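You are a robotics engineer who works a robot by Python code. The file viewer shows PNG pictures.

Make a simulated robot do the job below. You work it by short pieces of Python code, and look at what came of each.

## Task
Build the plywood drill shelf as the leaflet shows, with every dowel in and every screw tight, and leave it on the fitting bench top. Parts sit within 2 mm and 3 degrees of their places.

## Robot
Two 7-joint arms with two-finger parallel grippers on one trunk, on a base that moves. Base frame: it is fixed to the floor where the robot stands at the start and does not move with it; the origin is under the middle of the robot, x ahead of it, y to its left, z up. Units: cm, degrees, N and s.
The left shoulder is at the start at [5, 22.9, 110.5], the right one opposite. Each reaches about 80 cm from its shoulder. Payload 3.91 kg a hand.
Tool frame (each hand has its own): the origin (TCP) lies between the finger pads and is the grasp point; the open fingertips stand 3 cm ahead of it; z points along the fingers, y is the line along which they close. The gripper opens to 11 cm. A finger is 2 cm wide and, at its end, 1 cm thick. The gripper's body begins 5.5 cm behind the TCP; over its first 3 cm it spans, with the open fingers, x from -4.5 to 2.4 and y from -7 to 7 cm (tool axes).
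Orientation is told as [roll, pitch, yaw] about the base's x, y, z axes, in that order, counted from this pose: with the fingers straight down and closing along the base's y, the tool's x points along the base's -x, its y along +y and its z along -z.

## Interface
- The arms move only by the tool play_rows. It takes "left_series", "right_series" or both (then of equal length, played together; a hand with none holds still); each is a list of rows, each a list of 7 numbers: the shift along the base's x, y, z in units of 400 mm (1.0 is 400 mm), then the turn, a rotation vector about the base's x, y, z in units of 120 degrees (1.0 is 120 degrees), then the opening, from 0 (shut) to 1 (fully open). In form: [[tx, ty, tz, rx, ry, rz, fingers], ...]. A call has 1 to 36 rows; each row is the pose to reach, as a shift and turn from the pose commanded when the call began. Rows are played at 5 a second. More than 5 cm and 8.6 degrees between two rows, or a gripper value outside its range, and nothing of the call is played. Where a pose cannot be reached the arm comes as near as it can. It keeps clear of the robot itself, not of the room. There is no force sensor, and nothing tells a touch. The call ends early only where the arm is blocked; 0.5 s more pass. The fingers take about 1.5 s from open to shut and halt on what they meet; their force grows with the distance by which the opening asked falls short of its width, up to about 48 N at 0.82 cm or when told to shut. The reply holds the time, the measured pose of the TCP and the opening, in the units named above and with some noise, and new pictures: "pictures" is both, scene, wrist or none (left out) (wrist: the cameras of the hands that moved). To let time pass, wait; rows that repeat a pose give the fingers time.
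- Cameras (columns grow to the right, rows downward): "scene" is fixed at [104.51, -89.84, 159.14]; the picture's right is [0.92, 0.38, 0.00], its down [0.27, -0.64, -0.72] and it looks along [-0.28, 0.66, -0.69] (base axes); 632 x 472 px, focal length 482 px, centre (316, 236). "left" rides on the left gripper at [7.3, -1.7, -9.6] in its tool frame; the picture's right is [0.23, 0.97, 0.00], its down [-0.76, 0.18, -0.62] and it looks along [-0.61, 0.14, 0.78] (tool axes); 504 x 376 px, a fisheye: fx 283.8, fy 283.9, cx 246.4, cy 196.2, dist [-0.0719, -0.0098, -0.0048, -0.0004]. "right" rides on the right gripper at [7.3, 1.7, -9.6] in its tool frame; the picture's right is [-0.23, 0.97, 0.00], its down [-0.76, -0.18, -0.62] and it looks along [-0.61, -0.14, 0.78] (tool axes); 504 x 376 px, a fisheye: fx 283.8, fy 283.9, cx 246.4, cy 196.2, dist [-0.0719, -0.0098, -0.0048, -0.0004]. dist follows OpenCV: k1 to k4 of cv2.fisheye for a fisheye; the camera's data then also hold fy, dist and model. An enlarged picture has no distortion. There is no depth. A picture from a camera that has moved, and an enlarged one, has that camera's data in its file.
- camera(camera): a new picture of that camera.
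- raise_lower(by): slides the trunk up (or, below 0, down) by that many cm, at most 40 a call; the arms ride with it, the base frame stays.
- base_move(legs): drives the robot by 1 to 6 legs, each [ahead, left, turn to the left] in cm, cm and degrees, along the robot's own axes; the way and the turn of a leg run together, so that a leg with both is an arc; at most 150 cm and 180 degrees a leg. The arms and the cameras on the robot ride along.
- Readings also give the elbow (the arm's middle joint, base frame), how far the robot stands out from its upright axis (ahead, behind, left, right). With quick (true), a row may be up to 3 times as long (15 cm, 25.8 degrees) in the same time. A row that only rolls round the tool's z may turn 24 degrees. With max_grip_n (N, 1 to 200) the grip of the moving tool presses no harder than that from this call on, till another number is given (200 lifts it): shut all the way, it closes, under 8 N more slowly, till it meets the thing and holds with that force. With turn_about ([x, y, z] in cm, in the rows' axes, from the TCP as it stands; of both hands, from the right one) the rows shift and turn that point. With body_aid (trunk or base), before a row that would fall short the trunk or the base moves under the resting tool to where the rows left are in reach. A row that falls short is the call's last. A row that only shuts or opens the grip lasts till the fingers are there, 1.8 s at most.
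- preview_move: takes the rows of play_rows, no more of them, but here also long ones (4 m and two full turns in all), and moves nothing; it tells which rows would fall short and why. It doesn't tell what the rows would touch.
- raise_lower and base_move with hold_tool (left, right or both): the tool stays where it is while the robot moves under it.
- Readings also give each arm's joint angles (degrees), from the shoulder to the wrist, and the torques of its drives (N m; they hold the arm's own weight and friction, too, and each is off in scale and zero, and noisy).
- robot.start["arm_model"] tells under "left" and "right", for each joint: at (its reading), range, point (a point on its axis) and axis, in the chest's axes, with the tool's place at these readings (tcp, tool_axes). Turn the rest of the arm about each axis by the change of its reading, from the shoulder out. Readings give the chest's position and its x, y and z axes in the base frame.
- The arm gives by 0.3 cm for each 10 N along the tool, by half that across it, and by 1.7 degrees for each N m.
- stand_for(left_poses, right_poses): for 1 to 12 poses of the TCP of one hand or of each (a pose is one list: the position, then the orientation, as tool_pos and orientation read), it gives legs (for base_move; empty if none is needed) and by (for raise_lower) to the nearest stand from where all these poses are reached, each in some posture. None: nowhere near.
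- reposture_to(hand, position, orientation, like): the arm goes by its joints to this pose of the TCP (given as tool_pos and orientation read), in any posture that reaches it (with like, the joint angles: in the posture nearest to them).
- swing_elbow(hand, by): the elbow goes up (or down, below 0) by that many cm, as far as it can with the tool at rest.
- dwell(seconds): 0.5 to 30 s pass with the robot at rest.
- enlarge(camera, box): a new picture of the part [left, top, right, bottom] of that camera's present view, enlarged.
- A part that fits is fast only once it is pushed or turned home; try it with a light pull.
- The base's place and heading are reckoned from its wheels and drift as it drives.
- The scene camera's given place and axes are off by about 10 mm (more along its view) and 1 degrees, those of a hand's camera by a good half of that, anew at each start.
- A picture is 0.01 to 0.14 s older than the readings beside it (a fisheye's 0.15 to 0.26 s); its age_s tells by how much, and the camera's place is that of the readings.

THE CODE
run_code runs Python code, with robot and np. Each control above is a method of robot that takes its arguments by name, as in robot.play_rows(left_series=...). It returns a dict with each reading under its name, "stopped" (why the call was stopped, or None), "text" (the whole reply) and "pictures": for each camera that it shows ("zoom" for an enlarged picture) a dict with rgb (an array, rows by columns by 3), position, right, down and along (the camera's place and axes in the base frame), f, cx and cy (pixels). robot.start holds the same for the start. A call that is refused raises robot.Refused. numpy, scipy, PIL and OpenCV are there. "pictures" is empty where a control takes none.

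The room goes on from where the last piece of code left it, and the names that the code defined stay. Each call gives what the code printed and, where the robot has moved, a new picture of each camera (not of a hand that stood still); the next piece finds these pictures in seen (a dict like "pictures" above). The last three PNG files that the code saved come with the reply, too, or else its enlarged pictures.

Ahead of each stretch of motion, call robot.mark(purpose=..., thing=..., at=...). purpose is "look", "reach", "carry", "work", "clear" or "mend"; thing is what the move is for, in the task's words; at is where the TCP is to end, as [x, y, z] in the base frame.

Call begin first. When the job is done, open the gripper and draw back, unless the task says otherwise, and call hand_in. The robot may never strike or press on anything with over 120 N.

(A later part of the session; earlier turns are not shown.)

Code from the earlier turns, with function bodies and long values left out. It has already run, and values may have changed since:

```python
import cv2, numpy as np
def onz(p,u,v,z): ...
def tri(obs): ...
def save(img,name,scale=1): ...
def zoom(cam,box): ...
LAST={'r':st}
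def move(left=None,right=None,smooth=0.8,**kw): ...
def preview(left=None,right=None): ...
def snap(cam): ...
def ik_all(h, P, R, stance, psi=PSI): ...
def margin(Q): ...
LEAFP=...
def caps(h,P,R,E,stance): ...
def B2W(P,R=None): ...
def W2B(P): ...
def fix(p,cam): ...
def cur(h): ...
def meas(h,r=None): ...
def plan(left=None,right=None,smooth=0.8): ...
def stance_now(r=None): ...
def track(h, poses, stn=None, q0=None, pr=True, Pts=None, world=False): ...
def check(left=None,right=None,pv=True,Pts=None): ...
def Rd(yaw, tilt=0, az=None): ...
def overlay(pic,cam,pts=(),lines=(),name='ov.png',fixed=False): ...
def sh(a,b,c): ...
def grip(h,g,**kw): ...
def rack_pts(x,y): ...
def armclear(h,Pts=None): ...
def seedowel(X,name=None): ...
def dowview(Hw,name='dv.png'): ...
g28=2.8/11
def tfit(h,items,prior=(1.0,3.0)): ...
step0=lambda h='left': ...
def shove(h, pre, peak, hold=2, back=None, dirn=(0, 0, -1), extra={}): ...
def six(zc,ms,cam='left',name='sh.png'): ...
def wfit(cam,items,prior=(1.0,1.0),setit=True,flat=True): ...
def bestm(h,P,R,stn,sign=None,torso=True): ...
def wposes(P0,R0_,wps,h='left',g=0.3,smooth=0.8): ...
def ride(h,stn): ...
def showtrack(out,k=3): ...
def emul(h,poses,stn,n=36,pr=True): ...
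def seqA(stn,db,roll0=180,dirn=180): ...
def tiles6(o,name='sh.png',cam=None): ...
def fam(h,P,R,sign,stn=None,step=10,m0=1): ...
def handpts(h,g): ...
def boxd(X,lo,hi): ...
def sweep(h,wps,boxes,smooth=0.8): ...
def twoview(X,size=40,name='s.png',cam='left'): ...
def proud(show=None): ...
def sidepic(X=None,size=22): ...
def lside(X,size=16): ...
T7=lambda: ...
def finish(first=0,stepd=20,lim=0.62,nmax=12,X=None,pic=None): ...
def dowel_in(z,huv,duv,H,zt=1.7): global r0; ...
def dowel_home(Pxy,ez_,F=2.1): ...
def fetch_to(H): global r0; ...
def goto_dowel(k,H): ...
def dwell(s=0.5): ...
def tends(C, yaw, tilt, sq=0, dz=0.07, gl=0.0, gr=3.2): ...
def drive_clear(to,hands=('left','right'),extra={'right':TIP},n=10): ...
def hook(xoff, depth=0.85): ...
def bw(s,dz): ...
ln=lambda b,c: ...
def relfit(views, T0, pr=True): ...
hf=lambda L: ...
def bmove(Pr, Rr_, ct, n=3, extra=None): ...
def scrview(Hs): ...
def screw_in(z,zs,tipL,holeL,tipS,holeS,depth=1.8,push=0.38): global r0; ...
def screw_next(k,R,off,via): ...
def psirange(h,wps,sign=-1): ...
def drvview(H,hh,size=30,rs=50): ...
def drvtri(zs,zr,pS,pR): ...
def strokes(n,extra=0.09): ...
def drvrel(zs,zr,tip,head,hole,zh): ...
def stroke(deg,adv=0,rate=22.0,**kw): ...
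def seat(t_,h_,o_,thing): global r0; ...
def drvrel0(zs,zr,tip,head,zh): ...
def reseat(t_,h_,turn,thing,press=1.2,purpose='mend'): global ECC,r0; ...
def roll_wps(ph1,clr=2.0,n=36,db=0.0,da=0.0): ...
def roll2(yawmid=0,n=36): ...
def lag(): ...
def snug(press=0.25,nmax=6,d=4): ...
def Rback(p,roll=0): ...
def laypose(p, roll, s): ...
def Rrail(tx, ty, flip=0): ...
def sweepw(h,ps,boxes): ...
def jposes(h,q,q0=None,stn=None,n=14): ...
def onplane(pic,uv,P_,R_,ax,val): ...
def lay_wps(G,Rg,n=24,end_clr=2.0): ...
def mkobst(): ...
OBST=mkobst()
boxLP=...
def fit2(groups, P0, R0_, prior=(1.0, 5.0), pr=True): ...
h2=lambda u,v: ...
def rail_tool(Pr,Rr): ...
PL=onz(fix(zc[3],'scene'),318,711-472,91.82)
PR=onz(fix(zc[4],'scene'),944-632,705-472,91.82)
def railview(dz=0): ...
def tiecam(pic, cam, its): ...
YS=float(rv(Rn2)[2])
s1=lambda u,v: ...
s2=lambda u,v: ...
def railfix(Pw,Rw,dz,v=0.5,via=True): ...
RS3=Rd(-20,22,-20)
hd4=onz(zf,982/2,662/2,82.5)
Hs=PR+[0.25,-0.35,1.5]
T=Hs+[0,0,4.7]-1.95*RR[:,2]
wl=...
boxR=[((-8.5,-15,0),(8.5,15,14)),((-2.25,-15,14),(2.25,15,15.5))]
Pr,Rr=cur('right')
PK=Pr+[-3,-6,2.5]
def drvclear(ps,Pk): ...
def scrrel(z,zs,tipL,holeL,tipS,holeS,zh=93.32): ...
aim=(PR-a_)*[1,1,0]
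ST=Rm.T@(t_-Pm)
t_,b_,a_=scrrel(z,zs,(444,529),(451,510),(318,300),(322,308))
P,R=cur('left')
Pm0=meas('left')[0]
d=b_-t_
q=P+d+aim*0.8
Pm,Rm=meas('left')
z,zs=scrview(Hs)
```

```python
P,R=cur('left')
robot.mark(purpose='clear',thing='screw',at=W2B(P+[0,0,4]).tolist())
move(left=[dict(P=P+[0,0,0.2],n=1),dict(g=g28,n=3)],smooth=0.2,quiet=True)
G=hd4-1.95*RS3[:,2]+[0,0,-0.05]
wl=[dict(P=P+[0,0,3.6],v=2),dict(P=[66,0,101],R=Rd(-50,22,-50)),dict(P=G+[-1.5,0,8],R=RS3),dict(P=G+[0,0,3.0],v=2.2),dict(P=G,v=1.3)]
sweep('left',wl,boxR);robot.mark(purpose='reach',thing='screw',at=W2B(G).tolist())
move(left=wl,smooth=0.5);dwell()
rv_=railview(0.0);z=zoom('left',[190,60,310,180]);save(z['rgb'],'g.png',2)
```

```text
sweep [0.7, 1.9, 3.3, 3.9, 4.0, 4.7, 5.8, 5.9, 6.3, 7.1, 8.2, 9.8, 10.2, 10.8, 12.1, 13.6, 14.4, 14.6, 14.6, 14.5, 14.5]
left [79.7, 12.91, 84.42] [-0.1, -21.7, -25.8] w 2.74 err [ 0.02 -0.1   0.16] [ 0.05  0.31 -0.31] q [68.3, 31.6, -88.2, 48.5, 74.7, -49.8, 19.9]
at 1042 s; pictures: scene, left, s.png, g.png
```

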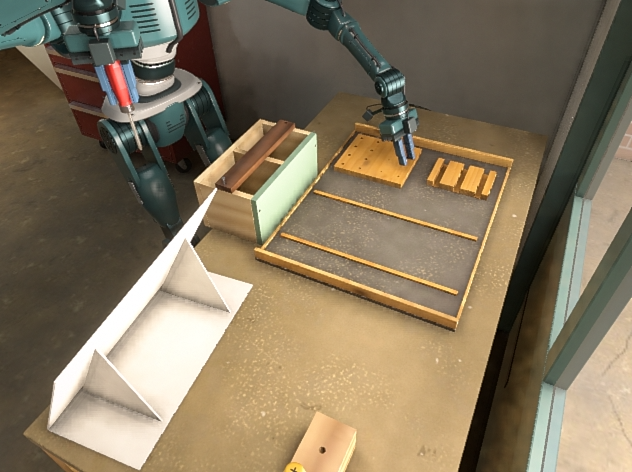

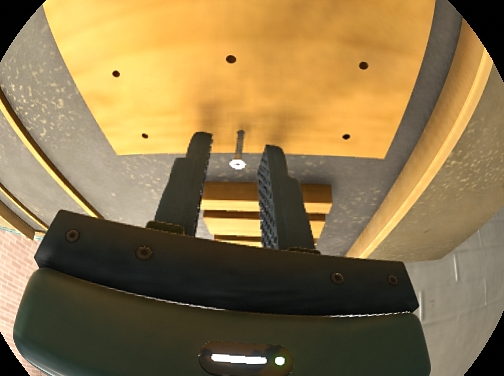

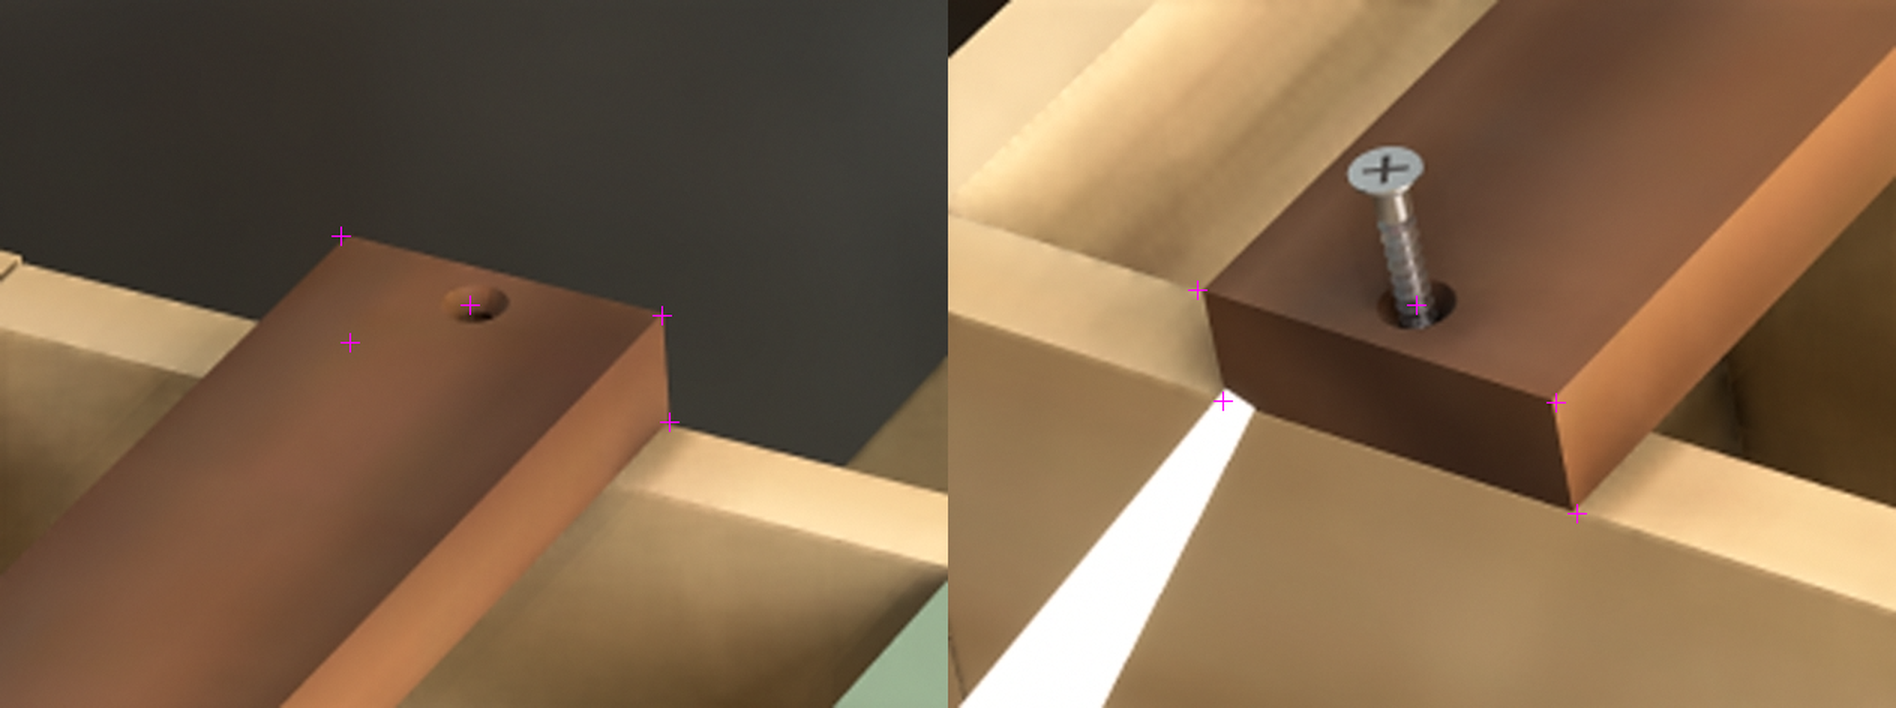

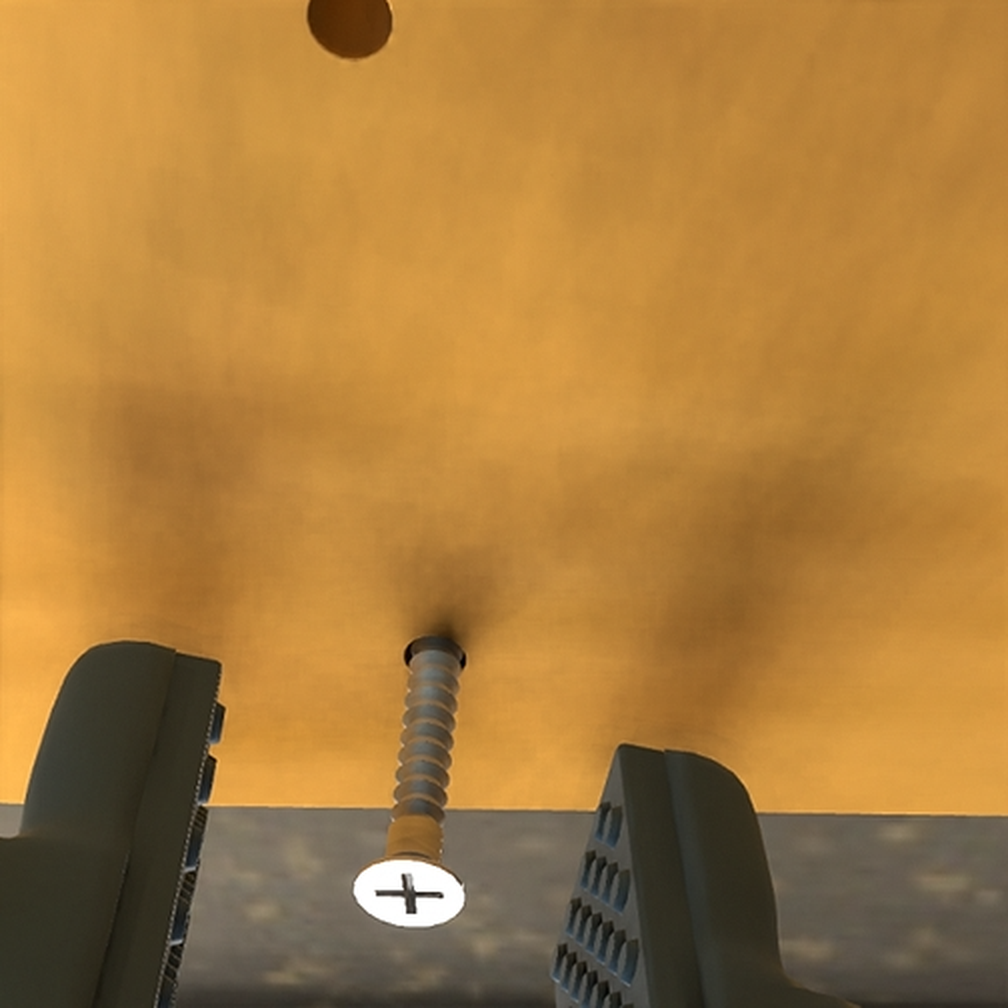

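```python
P,R=cur('left');move(left=[dict(P=P+0.05*R[:,1],g=0.12,n=2)],quiet=True);grip('left',0.0);P,R=cur('left')
za=zoom('left',[190,60,310,180])
Hs=PL+[0.35,-0.3,1.5];RR=Rd(-55,22,-55);T=Hs+[0,0,4.6]-1.95*RR[:,2]
wl=[dict(P=P+[0,0,3],v=1.5),dict(P=P+[-3,-1,11],v=4),dict(P=[66,13,102],R=Rd(-40,22,-40)),dict(P=T+[2,0.5,2],R=RR),dict(P=T,v=1.5)]
sweep('left',wl,boxR);check(left=wl,Pts=LEAFP)
robot.mark(purpose='carry',thing='screw',at=W2B(T).tolist())
move(left=wl,smooth=0.6);dwell()
z,zs=scrview(Hs)
```

```text
left [79.82, 13.02, 84.22] [0.0, -21.9, -25.7] w 0.6 err [ 0.12 -0.04 -0.04] [ 0.04  0.09 -0.18] q [68.2, 31.7, -88.2, 48.5, 74.5, -49.7, 20.0]
sweep [14.5, 14.5, 14.4, 14.0, 13.9, 13.2, 12.3, 11.0, 8.9, 7.5, 6.9, 5.3, 4.7, 3.7, 3.3]
left n 15 min margin 15.4 min clear 39.7 max jump 9 end q [86.0, 47.0, -96.0, 129.0, 66.0, -69.0, 49.0] E [ 52.5  44.4 120.5] psi -88.0
every row is in reach
left [48.36, 5.15, 99.82] [0.3, -21.9, -60.5] w 0.6 err [ 0.02 -0.1   0.09] [ 0.22 -0.19  0.14] q [82.2, 46.9, -91.6, 128.2, 65.1, -72.5, 47.8]
at 1048 s; pictures: scene, left, g.png, s.png
```

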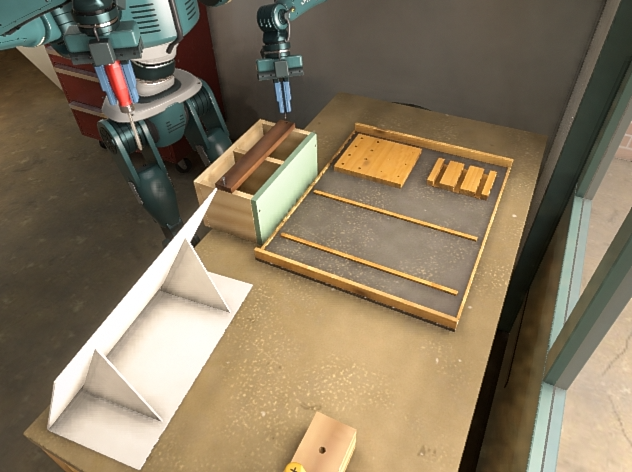

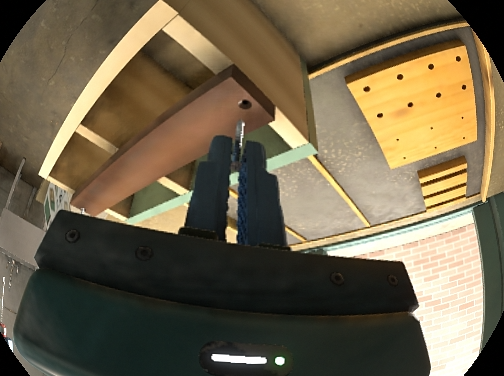

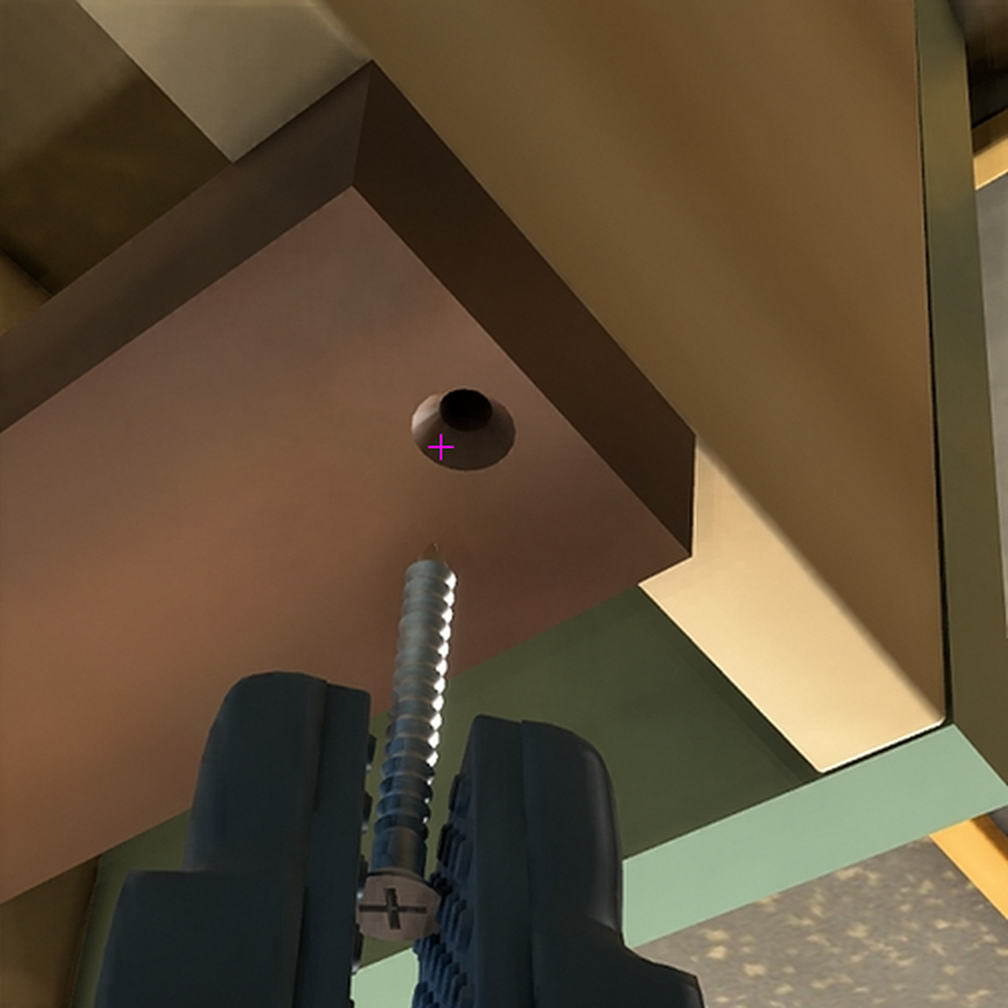

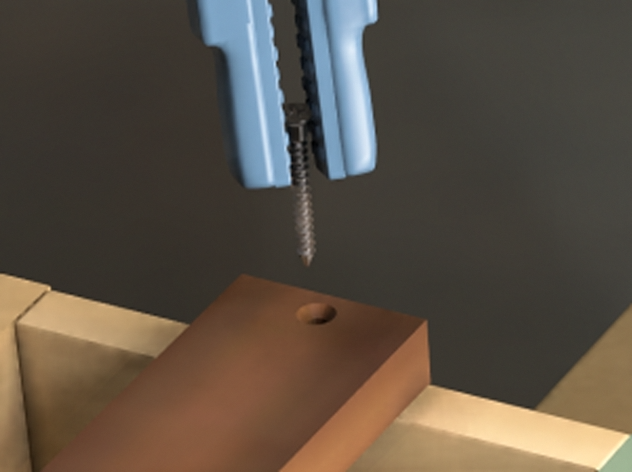

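```python
t_,b_,a_=scrrel(z,zs,(434,543),(463,430),(308,266),(316,314))
aim=(PL-a_)*[1,1,0];print('pilot-hole',aim.round(2))
Pm,Rm=meas('left');ST=Rm.T@(t_-Pm);P,R=cur('left');q=P+b_-t_+aim*0.7
robot.mark(purpose='work',thing='screw',at=W2B(q+[0,0,-1.8]).tolist());r0=LAST['r']
move(left=[dict(P=q+[0,0,0.15],v=0.5)],quiet=True);dwell();step0('left')
Pm,Rm=meas('left');print('tip-hole by readings',(Pm+Rm@ST-b_).round(2))
z,zs=scrview(Hs)
```

```text
arm-world [ 0.3  -0.08  0.  ] err [0.01 0.01] tip in tool [1.51 0.05 5.1 ] hole-tip [ 0.04  0.14 -1.2 ] hole world [53.12  8.66 93.32]
pilot-hole [-0.05 -0.05 -0.  ]
cmd [53.    9.02 98.68] meas [52.97  8.89 98.78] err [-0.03 -0.12  0.1 ] rot [ 0.24 -0.17  0.14] F [ 0.6  1.9  0.8 -0.3  0.1 -0.2]
tip-hole by readings [-0.11 -0.05  0.17]
at 1049 s; pictures: scene, left, g.png, s.png
```

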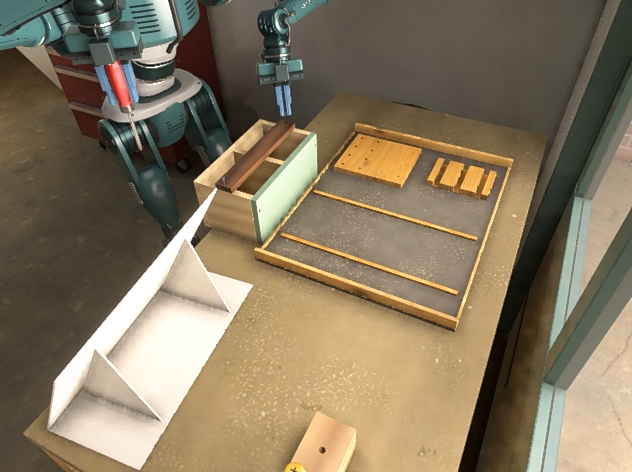

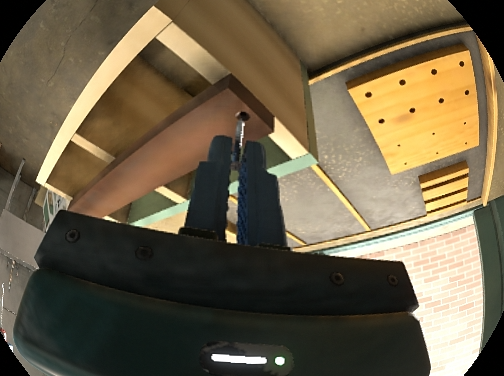

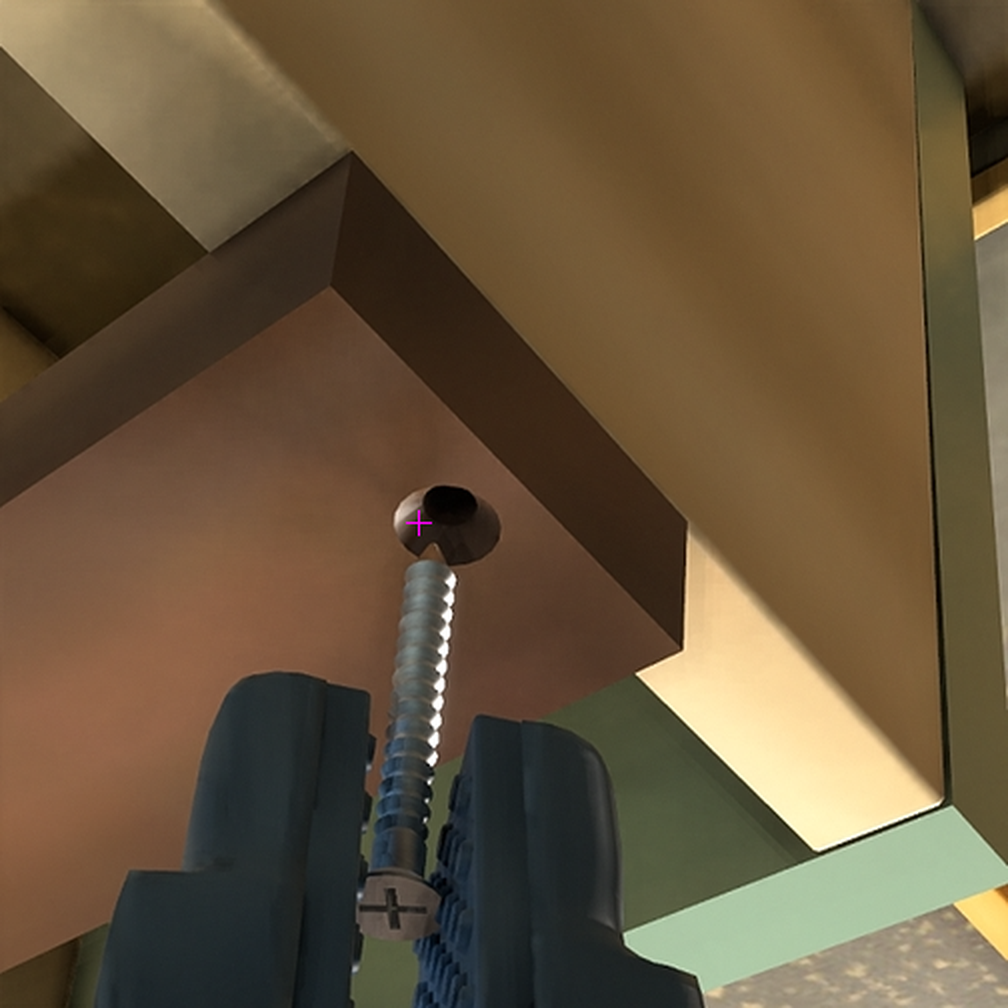

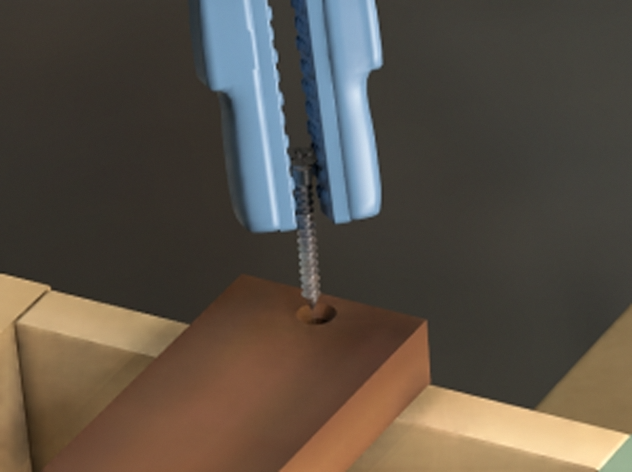

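```python
t_,b_,a_=scrrel(z,zs,(434,543),(447,524),(312,310),(316,314))
P,R=cur('left');Pm0,Rm=meas('left');ST=Rm.T@(t_-Pm0);d=b_-t_;q=P+d+aim*0.8;r0=LAST['r']
move(left=[dict(P=q+[0,0,0.08],v=0.3),dict(P=q+[0,0,-1.95],v=0.5)],smooth=0.2,quiet=True);dwell();step0('left')
Pm,Rm=meas('left');print('sunk',(Pm0[2]+d[2]-Pm[2]).round(2),'tip-pilot',(Pm+Rm@ST-b_-aim).round(2))
z,zs=scrview(Hs);rv_=railview(0.0);save(z['rgb'],'g.png',2)
```

```text
arm-world [ 0.46 -0.19  0.  ] err [0.01 0.01] tip in tool [1.26 0.15 5.21] hole-tip [ 0.02  0.11 -0.15] hole world [53.12  8.66 93.32]
cmd [52.98  9.09 96.58] meas [52.92  8.88 96.85] err [-0.06 -0.21  0.27] rot [ 0.24 -0.17  0.14] F [-3.   0.9 -3.  -0.4 -0.6  0.2]
sunk 1.78 tip-pilot [-0.02 -0.08 -1.78]
at 1051 s; pictures: scene, left, s.png, g.png
```

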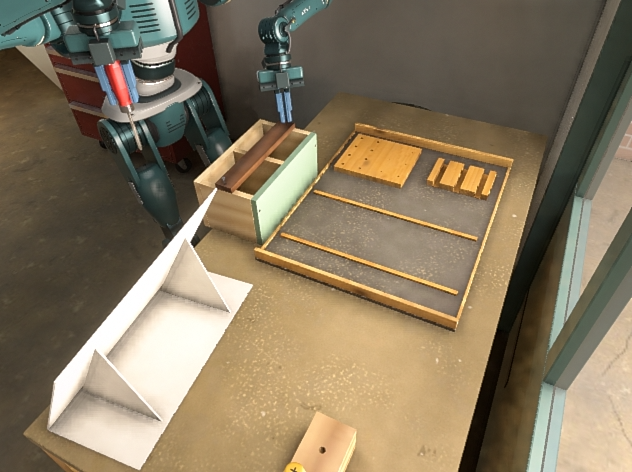

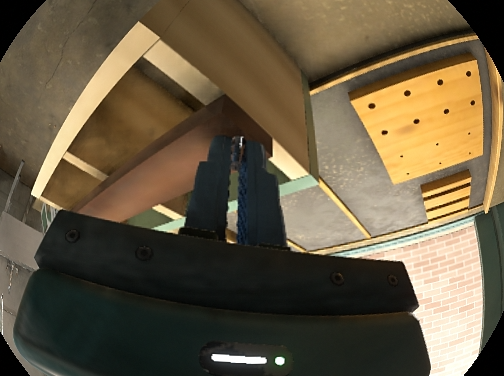

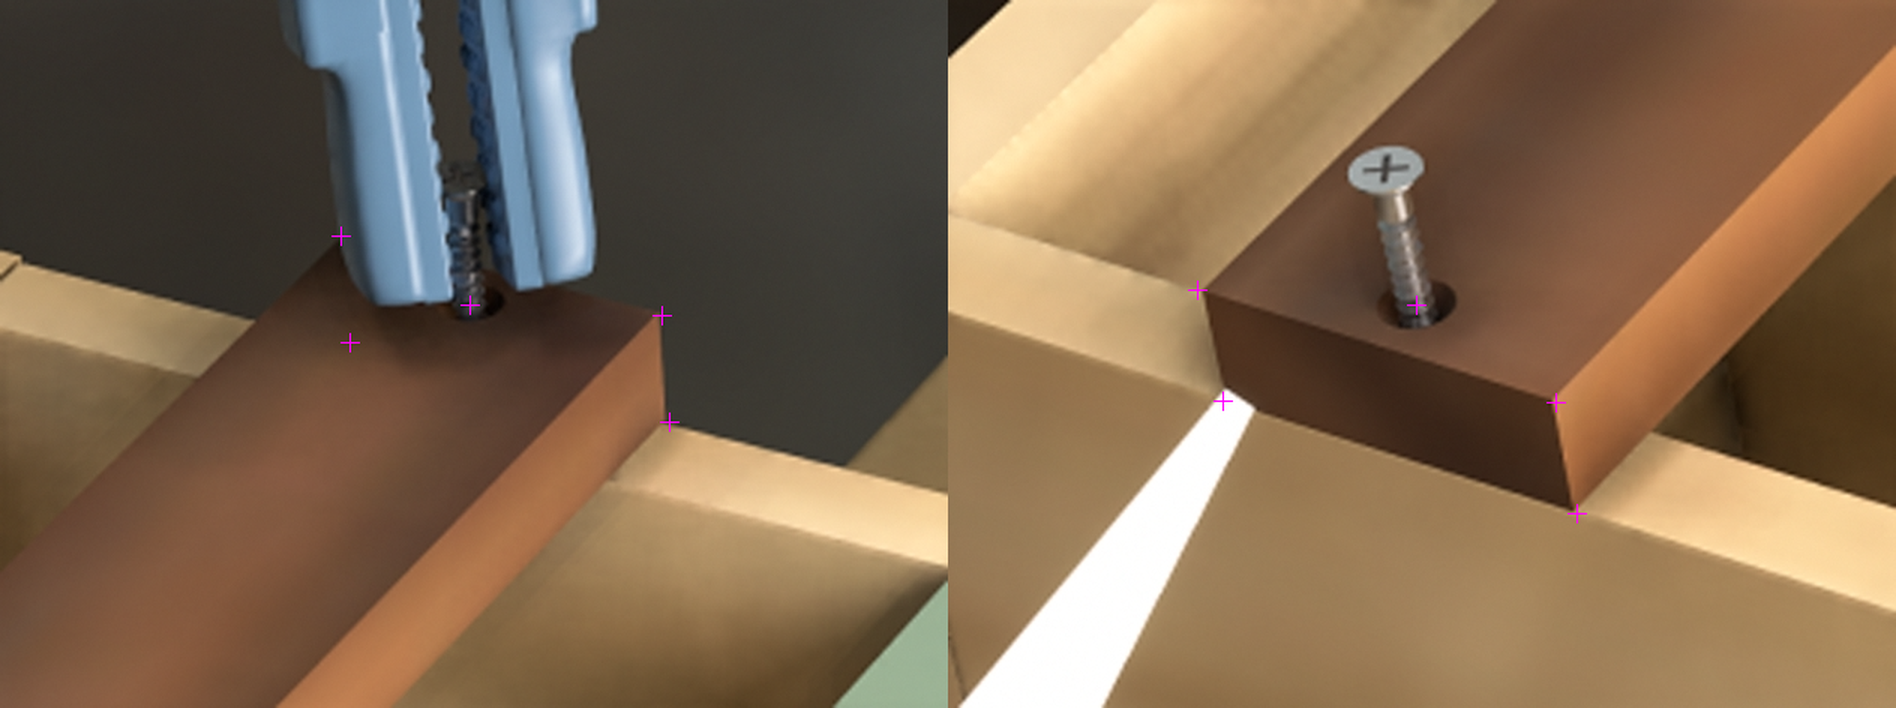

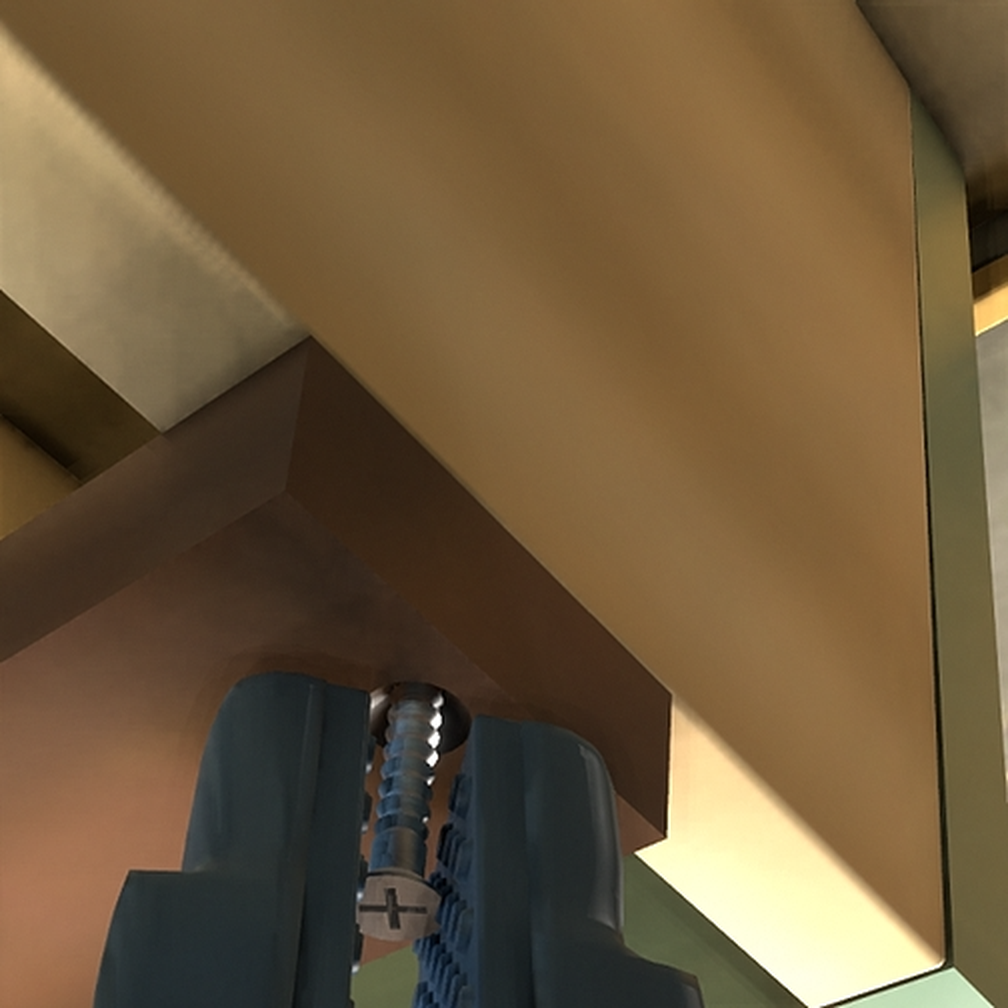

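```python
LOFF=np.array([0.33,-0.25,0])   # where the left arm finds things here, against the world
boxLR=boxLP+[((-2.25,-15,14),(2.25,15,15.5)),((-0.5,13.7,15),(0.5,14.7,17.3)),((-0.5,-14.7,15),(0.5,-13.7,17.3))]
def rsweep(P_,R_,E):
    o=[]
    for Hh in (PR,PL):
        seg=np.array([Hh+[0,0,1.5+z_] for z_ in np.arange(2,42,1.5)]);hgt=seg[:,2]-Hh[2]-1.5;rad=np.where(hgt<9.5,0.5,np.where(hgt<18.8,3.2,np.where(hgt<21.5,8.2,np.where(hgt<28,11,6))))
        best=99
        for a,b,r_ in caps('left',P_,R_,E,stance_now()):
            X=np.array([a+(b-a)*s for s in np.linspace(0,1,12)]);dh=np.linalg.norm(X[:,None,:2]-seg[None,:,:2],axis=2)-rad;dv=X[:,None,2]-seg[None,:,2]
            best=min(best,(np.hypot(np.maximum(dh,0),dv)-r_).min())
        o.append(round(float(best),1))
    return o
for sl in (35,45,52):
    Rk=Rd(YS,sl,YS);Gk=sh(-4.65,0,14)+1.0*Rk[:,2];X=Gk+np.concatenate(handpts('left',0.3))@Rk.T
    print(sl,Gk.round(1),'hand clear',[round(float(boxd(X,*bx)),1) for bx in boxLR[:6]])
    Q_,E_,ps_=ik_all('left',Gk,Rk,stance_now(),np.arange(-160,-80,15.))
    for q,e,p in zip(Q_,E_,ps_):
        if q[5]<0 and margin(q)>0: print('   ',p,q.round().tolist(),e.round(),round(float(margin(q))),rsweep(Gk,Rk,e))
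```

```text
35 [48.1 -5.2 91. ] hand clear [2.1, 8.5, 6.9, 6.9, 0.9, 1.0]
    -160.0 [24.0, -5.0, -61.0, 103.0, -16.0, -109.0, 69.0] [35. 23. 95.] 6 [7.3, 7.2]
    -145.0 [34.0, 0.0, -70.0, 103.0, -3.0, -111.0, 82.0] [41. 24. 97.] 4 [7.3, 6.0]
    -130.0 [45.0, 3.0, -80.0, 103.0, 11.0, -110.0, 94.0] [ 45.  24. 101.] 5 [7.3, 3.5]
    -115.0 [57.0, 4.0, -90.0, 103.0, 24.0, -106.0, 106.0] [ 49.  23. 105.] 9 [7.3, 1.3]
    -100.0 [68.0, 3.0, -101.0, 103.0, 35.0, -101.0, 117.0] [ 51.  22. 111.] 14 [7.3, -1.3]
    -85.0 [80.0, -0.0, -111.0, 103.0, 46.0, -93.0, 126.0] [ 52.  20. 116.] 22 [7.3, -5.6]
45 [48.2 -5.2 91.1] hand clear [1.8, 8.1, 6.7, 6.7, 0.9, 1.0]
    -160.0 [22.0, -4.0, -65.0, 103.0, -27.0, -105.0, 71.0] [35. 24. 94.] 10 [8.2, 8.1]
    -145.0 [32.0, 0.0, -74.0, 103.0, -15.0, -109.0, 82.0] [40. 24. 96.] 6 [8.2, 7.8]
    -130.0 [44.0, 2.0, -84.0, 103.0, -1.0, -111.0, 95.0] [ 45.  24. 100.] 4 [8.2, 4.9]
    -115.0 [55.0, 2.0, -94.0, 103.0, 12.0, -110.0, 107.0] [ 48.  23. 104.] 5 [8.2, 2.4]
    -100.0 [67.0, 1.0, -104.0, 103.0, 25.0, -106.0, 119.0] [ 51.  21. 110.] 9 [8.2, -0.9]
    -85.0 [78.0, -3.0, -114.0, 103.0, 37.0, -100.0, 129.0] [ 52.  18. 115.] 15 [8.2, -5.9]
52 [48.3 -5.3 91.2] hand clear [1.5, 7.9, 6.7, 6.7, 0.9, 1.0]
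    -160.0 [20.0, -3.0, -68.0, 102.0, -35.0, -102.0, 72.0] [34. 24. 94.] 13 [8.9, 8.8]
    -145.0 [31.0, 0.0, -77.0, 102.0, -23.0, -108.0, 83.0] [39. 24. 96.] 7 [8.9, 8.8]
    -130.0 [43.0, 2.0, -87.0, 102.0, -9.0, -111.0, 95.0] [ 44.  24. 100.] 4 [8.9, 5.9]
    -115.0 [54.0, 1.0, -97.0, 102.0, 5.0, -112.0, 107.0] [ 48.  22. 104.] 3 [8.9, 3.2]
    -100.0 [65.0, -1.0, -107.0, 102.0, 18.0, -109.0, 120.0] [ 50.  20. 109.] 6 [8.9, -0.5]
    -85.0 [76.0, -5.0, -116.0, 102.0, 31.0, -104.0, 131.0] [ 51.  18. 114.] 11 [8.9, -5.8]
at 1051 s; pictures: none, as the robot has not moved
```

```python
P,R=cur('left')
robot.mark(purpose='clear',thing='screw',at=W2B(P+[0,0,4]).tolist())
move(left=[dict(P=P+[0,0,0.2],n=1),dict(g=g28,n=3)],smooth=0.2,quiet=True)
Rk=Rd(YS,45,YS);Gk=sh(-4.65,0,14)+1.0*Rk[:,2]+LOFF
wl=[dict(P=P+[0,0,3.8],v=2),dict(P=[48,0,101],R=Rd(-25,36,-25),g=0.33),dict(P=Gk-5.5*Rk[:,2]+[0,0,0.7],R=Rk),dict(P=Gk-4.0*Rk[:,2],v=1.5)]
sweep('left',wl,boxLR);out=track('left',plan(left=wl)['left'],Pts=LEAFP);preview(left=wl)
HRr=PR+[0,0,1.5];HV=HRr+[0.05,-0.1,1.78+1.2+13.7]
for yw in (5,12):
    wr=[dict(P=HV+[-3,-3,5],R=Rd(yw-15)),dict(P=HV,R=Rd(yw),v=2)];check(right=wr,Pts=LEAFP,pv=False)
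```

```text
sweep [0.6, 0.6, 1.5, 2.2, 2.6, 3.6, 4.5, 3.9, 3.1, 2.5, 1.5, 0.8, 0.8]
left n 13 min margin 3.7 min clear 25.0 max jump 11 end q [74.0, -3.0, -107.0, 107.0, 34.0, -109.0, 126.0] E [ 51.   18.4 113. ] psi -94.0
every row is in reach
right n 12 min margin 6.1 min clear 14.5 max jump 5 end q [94.0, 40.0, -83.0, 98.0, -86.0, 99.0, -145.0] E [ 27.4 -37.5 124.3] psi 94.0
right n 13 min margin 6.0 min clear 14.5 max jump 6 end q [92.0, 40.0, -81.0, 98.0, -87.0, 100.0, -152.0] E [ 27.5 -37.5 123.5] psi 96.0
at 1053 s; pictures: scene, left
```

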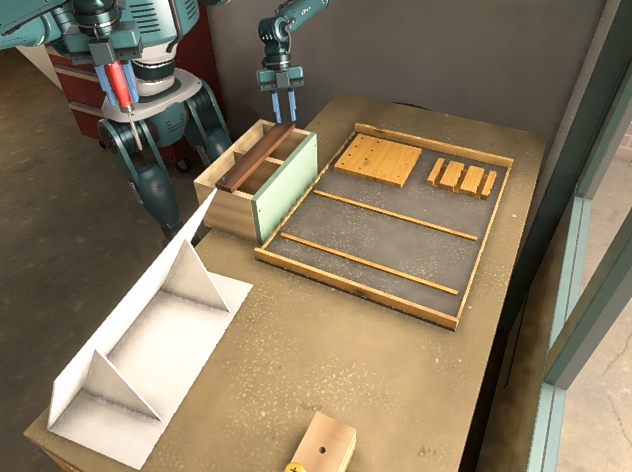

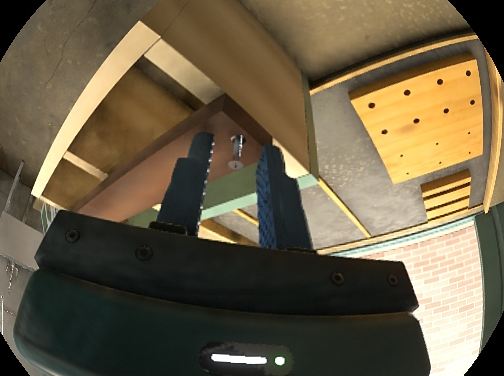

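```python
wr=[dict(P=HV+[-3,-3,5],R=Rd(5)),dict(P=HV,R=Rd(19),v=2)]
robot.mark(purpose='reach',thing='shelf (to steady it) and right rail screw',at=W2B(HV).tolist())
move(left=wl,right=wr,smooth=0.5);dwell()
F=snap('left');Ff=fix(F,'left');L_=lambda *a:sh(*a)+LOFF
z=zoom('left',[150,30,350,230]);save(overlay(z,'left',[],[[L_(-7,-0.75,14),L_(-2.25,-0.75,14),L_(-2.25,0.75,14),L_(-7,0.75,14),L_(-7,-0.75,14)],[L_(-2.25,-8,15.5),L_(-2.25,8,15.5)],[L_(-8.5,-8,14),L_(-8.5,8,14)]],name=None),'g.png',1.8)
zs,zr=drvview(HRr,1.78)
```

```text
left [39.86, -8.22, 94.04] [0.0, -44.8, -9.2] w 3.58 err [ 0.12 -0.02  0.1 ] [0.03 0.2  0.02] q [81.1, -5.8, -111.7, 106.7, 41.9, -103.7, 132.3]
right [43.9, -23.38, 110.03] [-0.1, -0.1, 13.4] w 2.67 err [ 0.06 -0.15  0.03] [-0.07 -0.12 -0.08] q [98.1, 40.6, -88.4, 98.4, -83.0, 95.9, -159.1]
at 1057 s; pictures: scene, right, left, g.png, s.png
```

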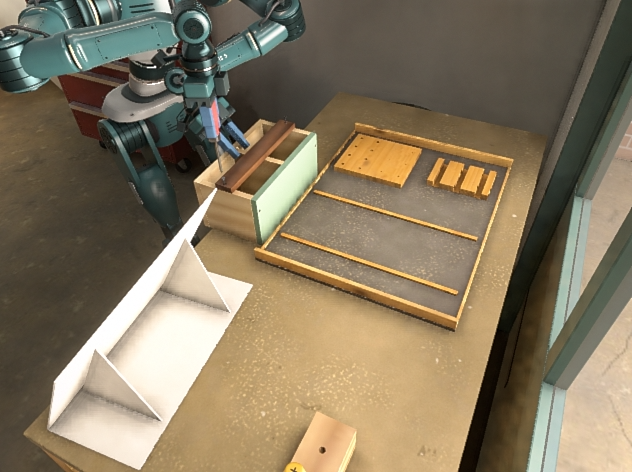

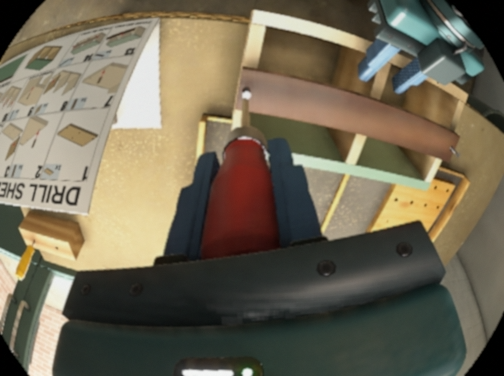

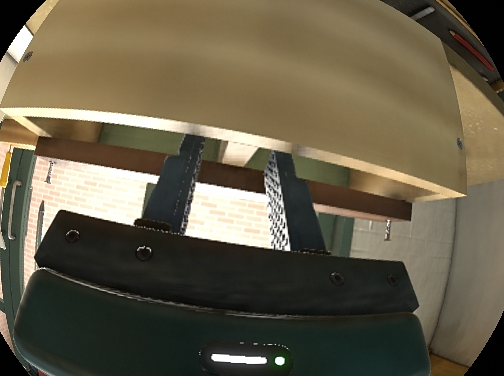

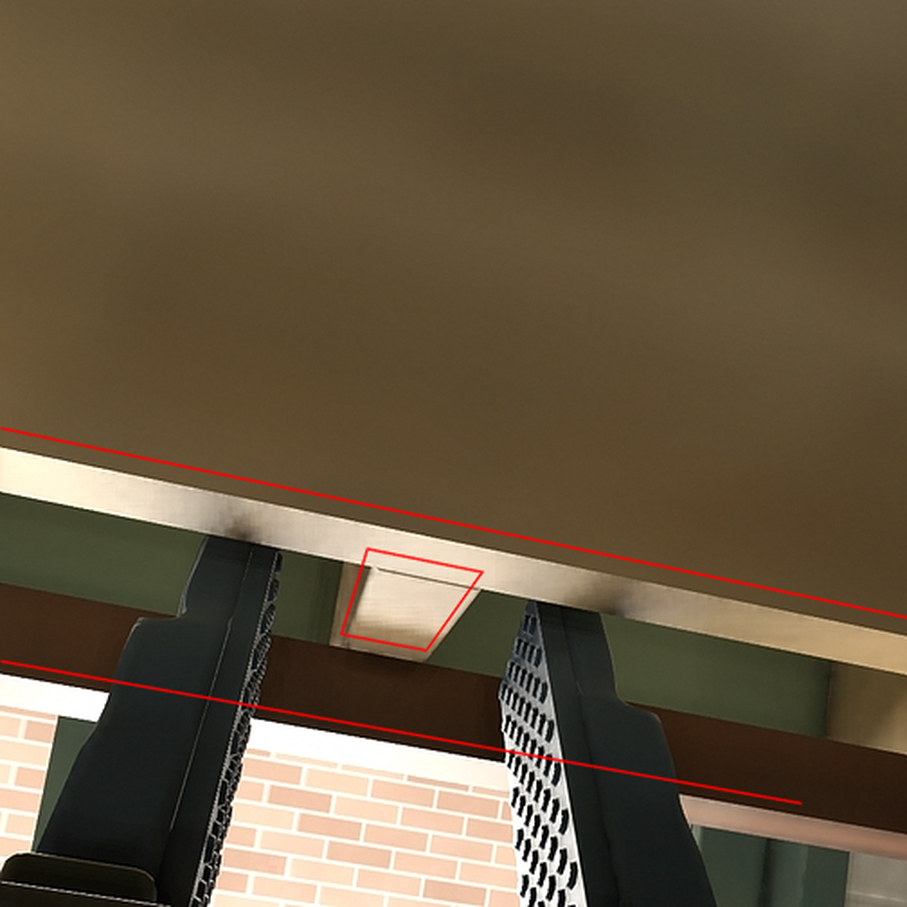

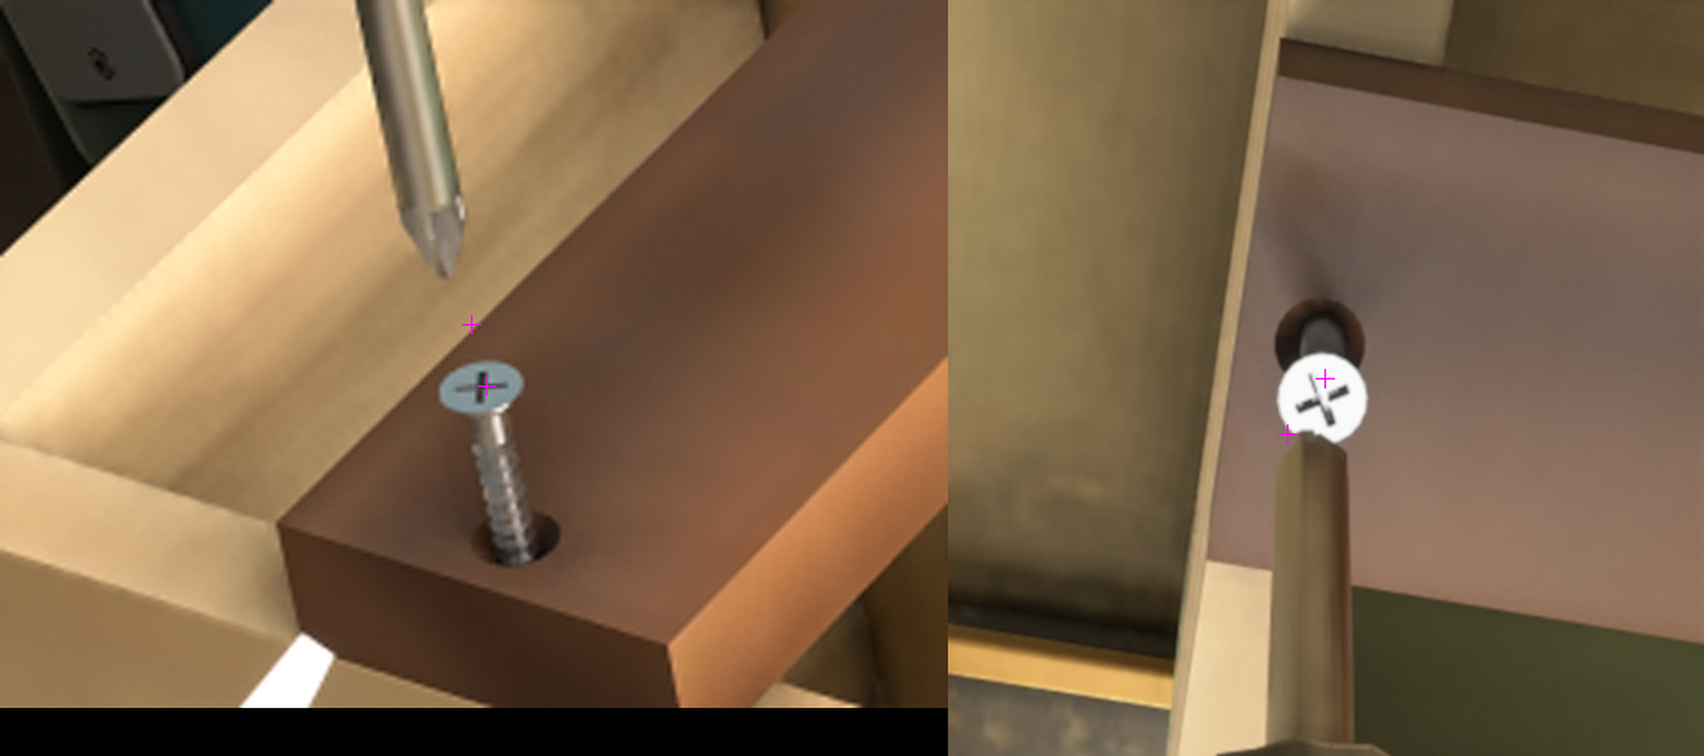

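```python
Gk2=Gk+[-0.08,0.05,0.2];r0=LAST['r']
robot.mark(purpose='reach',thing='shelf (to steady it)',at=W2B(Gk2).tolist())
move(left=[dict(P=Gk2-2.5*Rk[:,2],v=1.5),dict(P=Gk2,v=1.0,g=0.25)],smooth=0.3,quiet=True);step0('left')
grip('left',0.0);step0('left')
zs,zr=drvview(HRr,1.78)
```

```text
cmd [48.47 -5.45 91.31] meas [48.5  -5.42 91.34] err [0.03 0.02 0.03] rot [ 0.15  0.09 -0.04] F [ 1.  -0.9 -0.3  0.1  0.1  0. ]
left [42.49, -8.55, 91.34] [0.2, -44.9, -9.5] w 1.48 err [0.03 0.05 0.03] [ 0.16  0.08 -0.14] q [79.6, -3.8, -114.4, 102.3, 38.7, -98.1, 129.8]
cmd [48.47 -5.45 91.31] meas [48.5  -5.39 91.34] err [0.03 0.05 0.03] rot [ 0.15  0.09 -0.14] F [-0.3 -3.2  0.5  0.4 -0.1  0.5]
at 1059 s; pictures: scene, left, s.png
```

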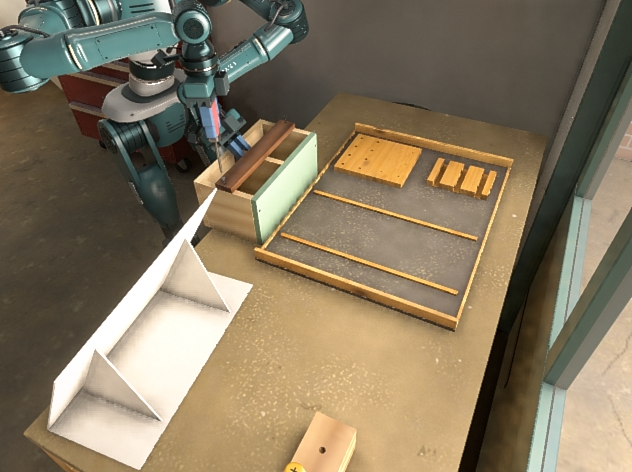

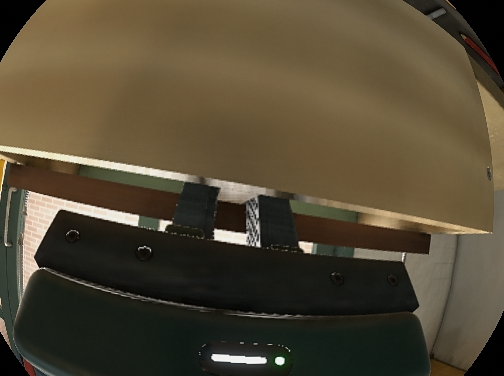

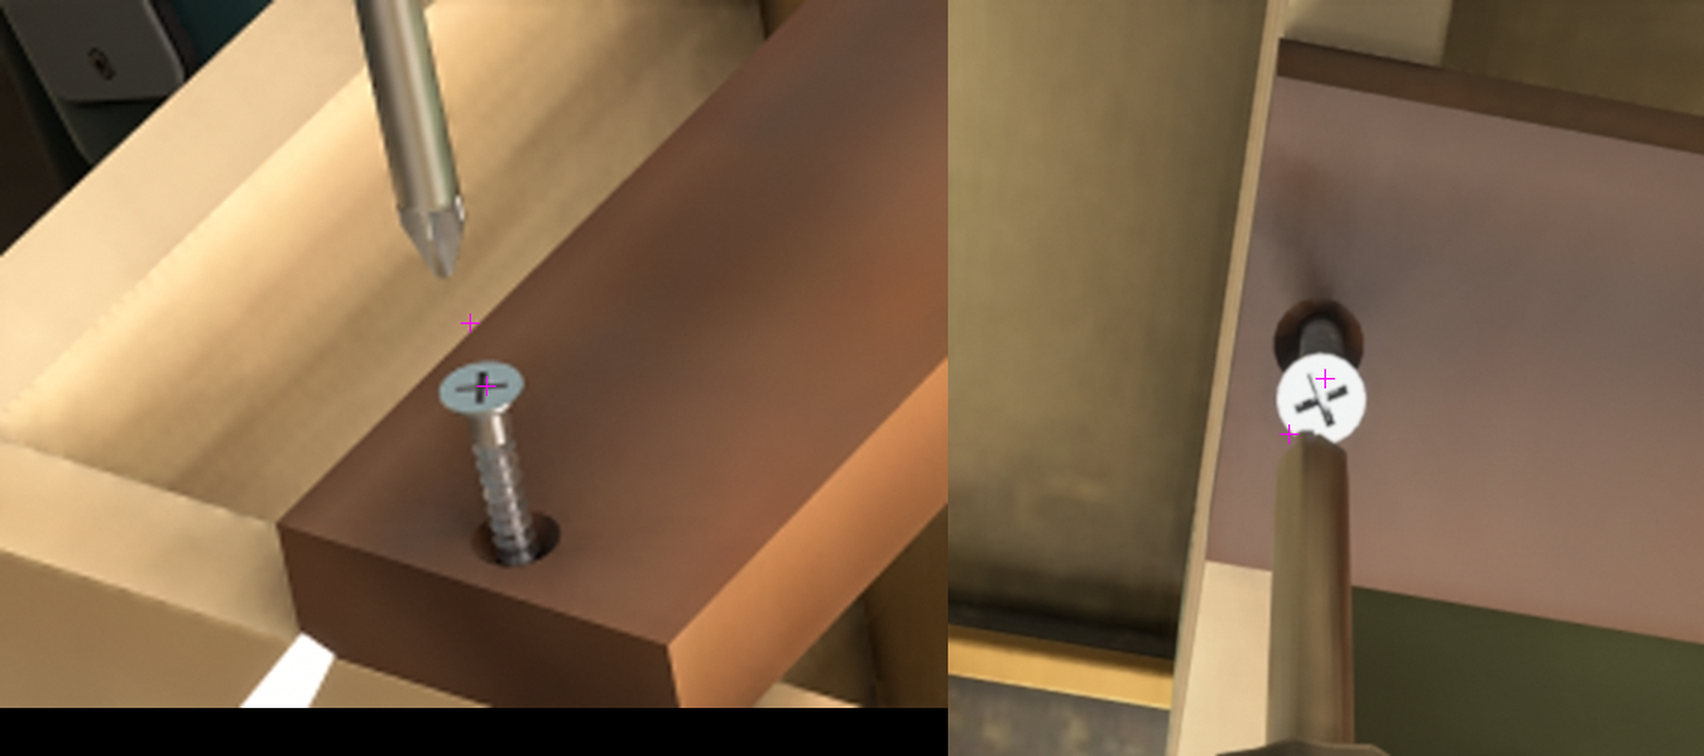

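```python
t_,h_,o_=drvrel(zs,zr,((445,275),(1310,435)),((482,387),(1321,398)),((516,538),(1319,343)),93.32)
Pm,Rm=meas('right');tt=Rm.T@(t_-Pm);ECC=np.array([tt[0],tt[1],0])*0.8
seat(t_,h_,o_,'right rail screw')
zs,zr=drvview(HRr,1.75)
```

```text
arm-world [ 0.22 -0.01  0.  ] err [0.01 0.01 0.   0.  ] tip in tool [ 0.04  0.17 13.64] head-hole [-0.06  0.01  1.75] head-tip [ 0.1   0.1  -1.33]
cmd [ 51.42 -19.79 107.82] meas [ 51.37 -19.7  108.55] err [-0.05  0.09  0.73] rot [-0.16 -0.16 -0.08] F [  1.   -0.  -10.9   0.2   0.    0. ]
tip below head top 0.16
at 1061 s; pictures: scene, right, s.png
```

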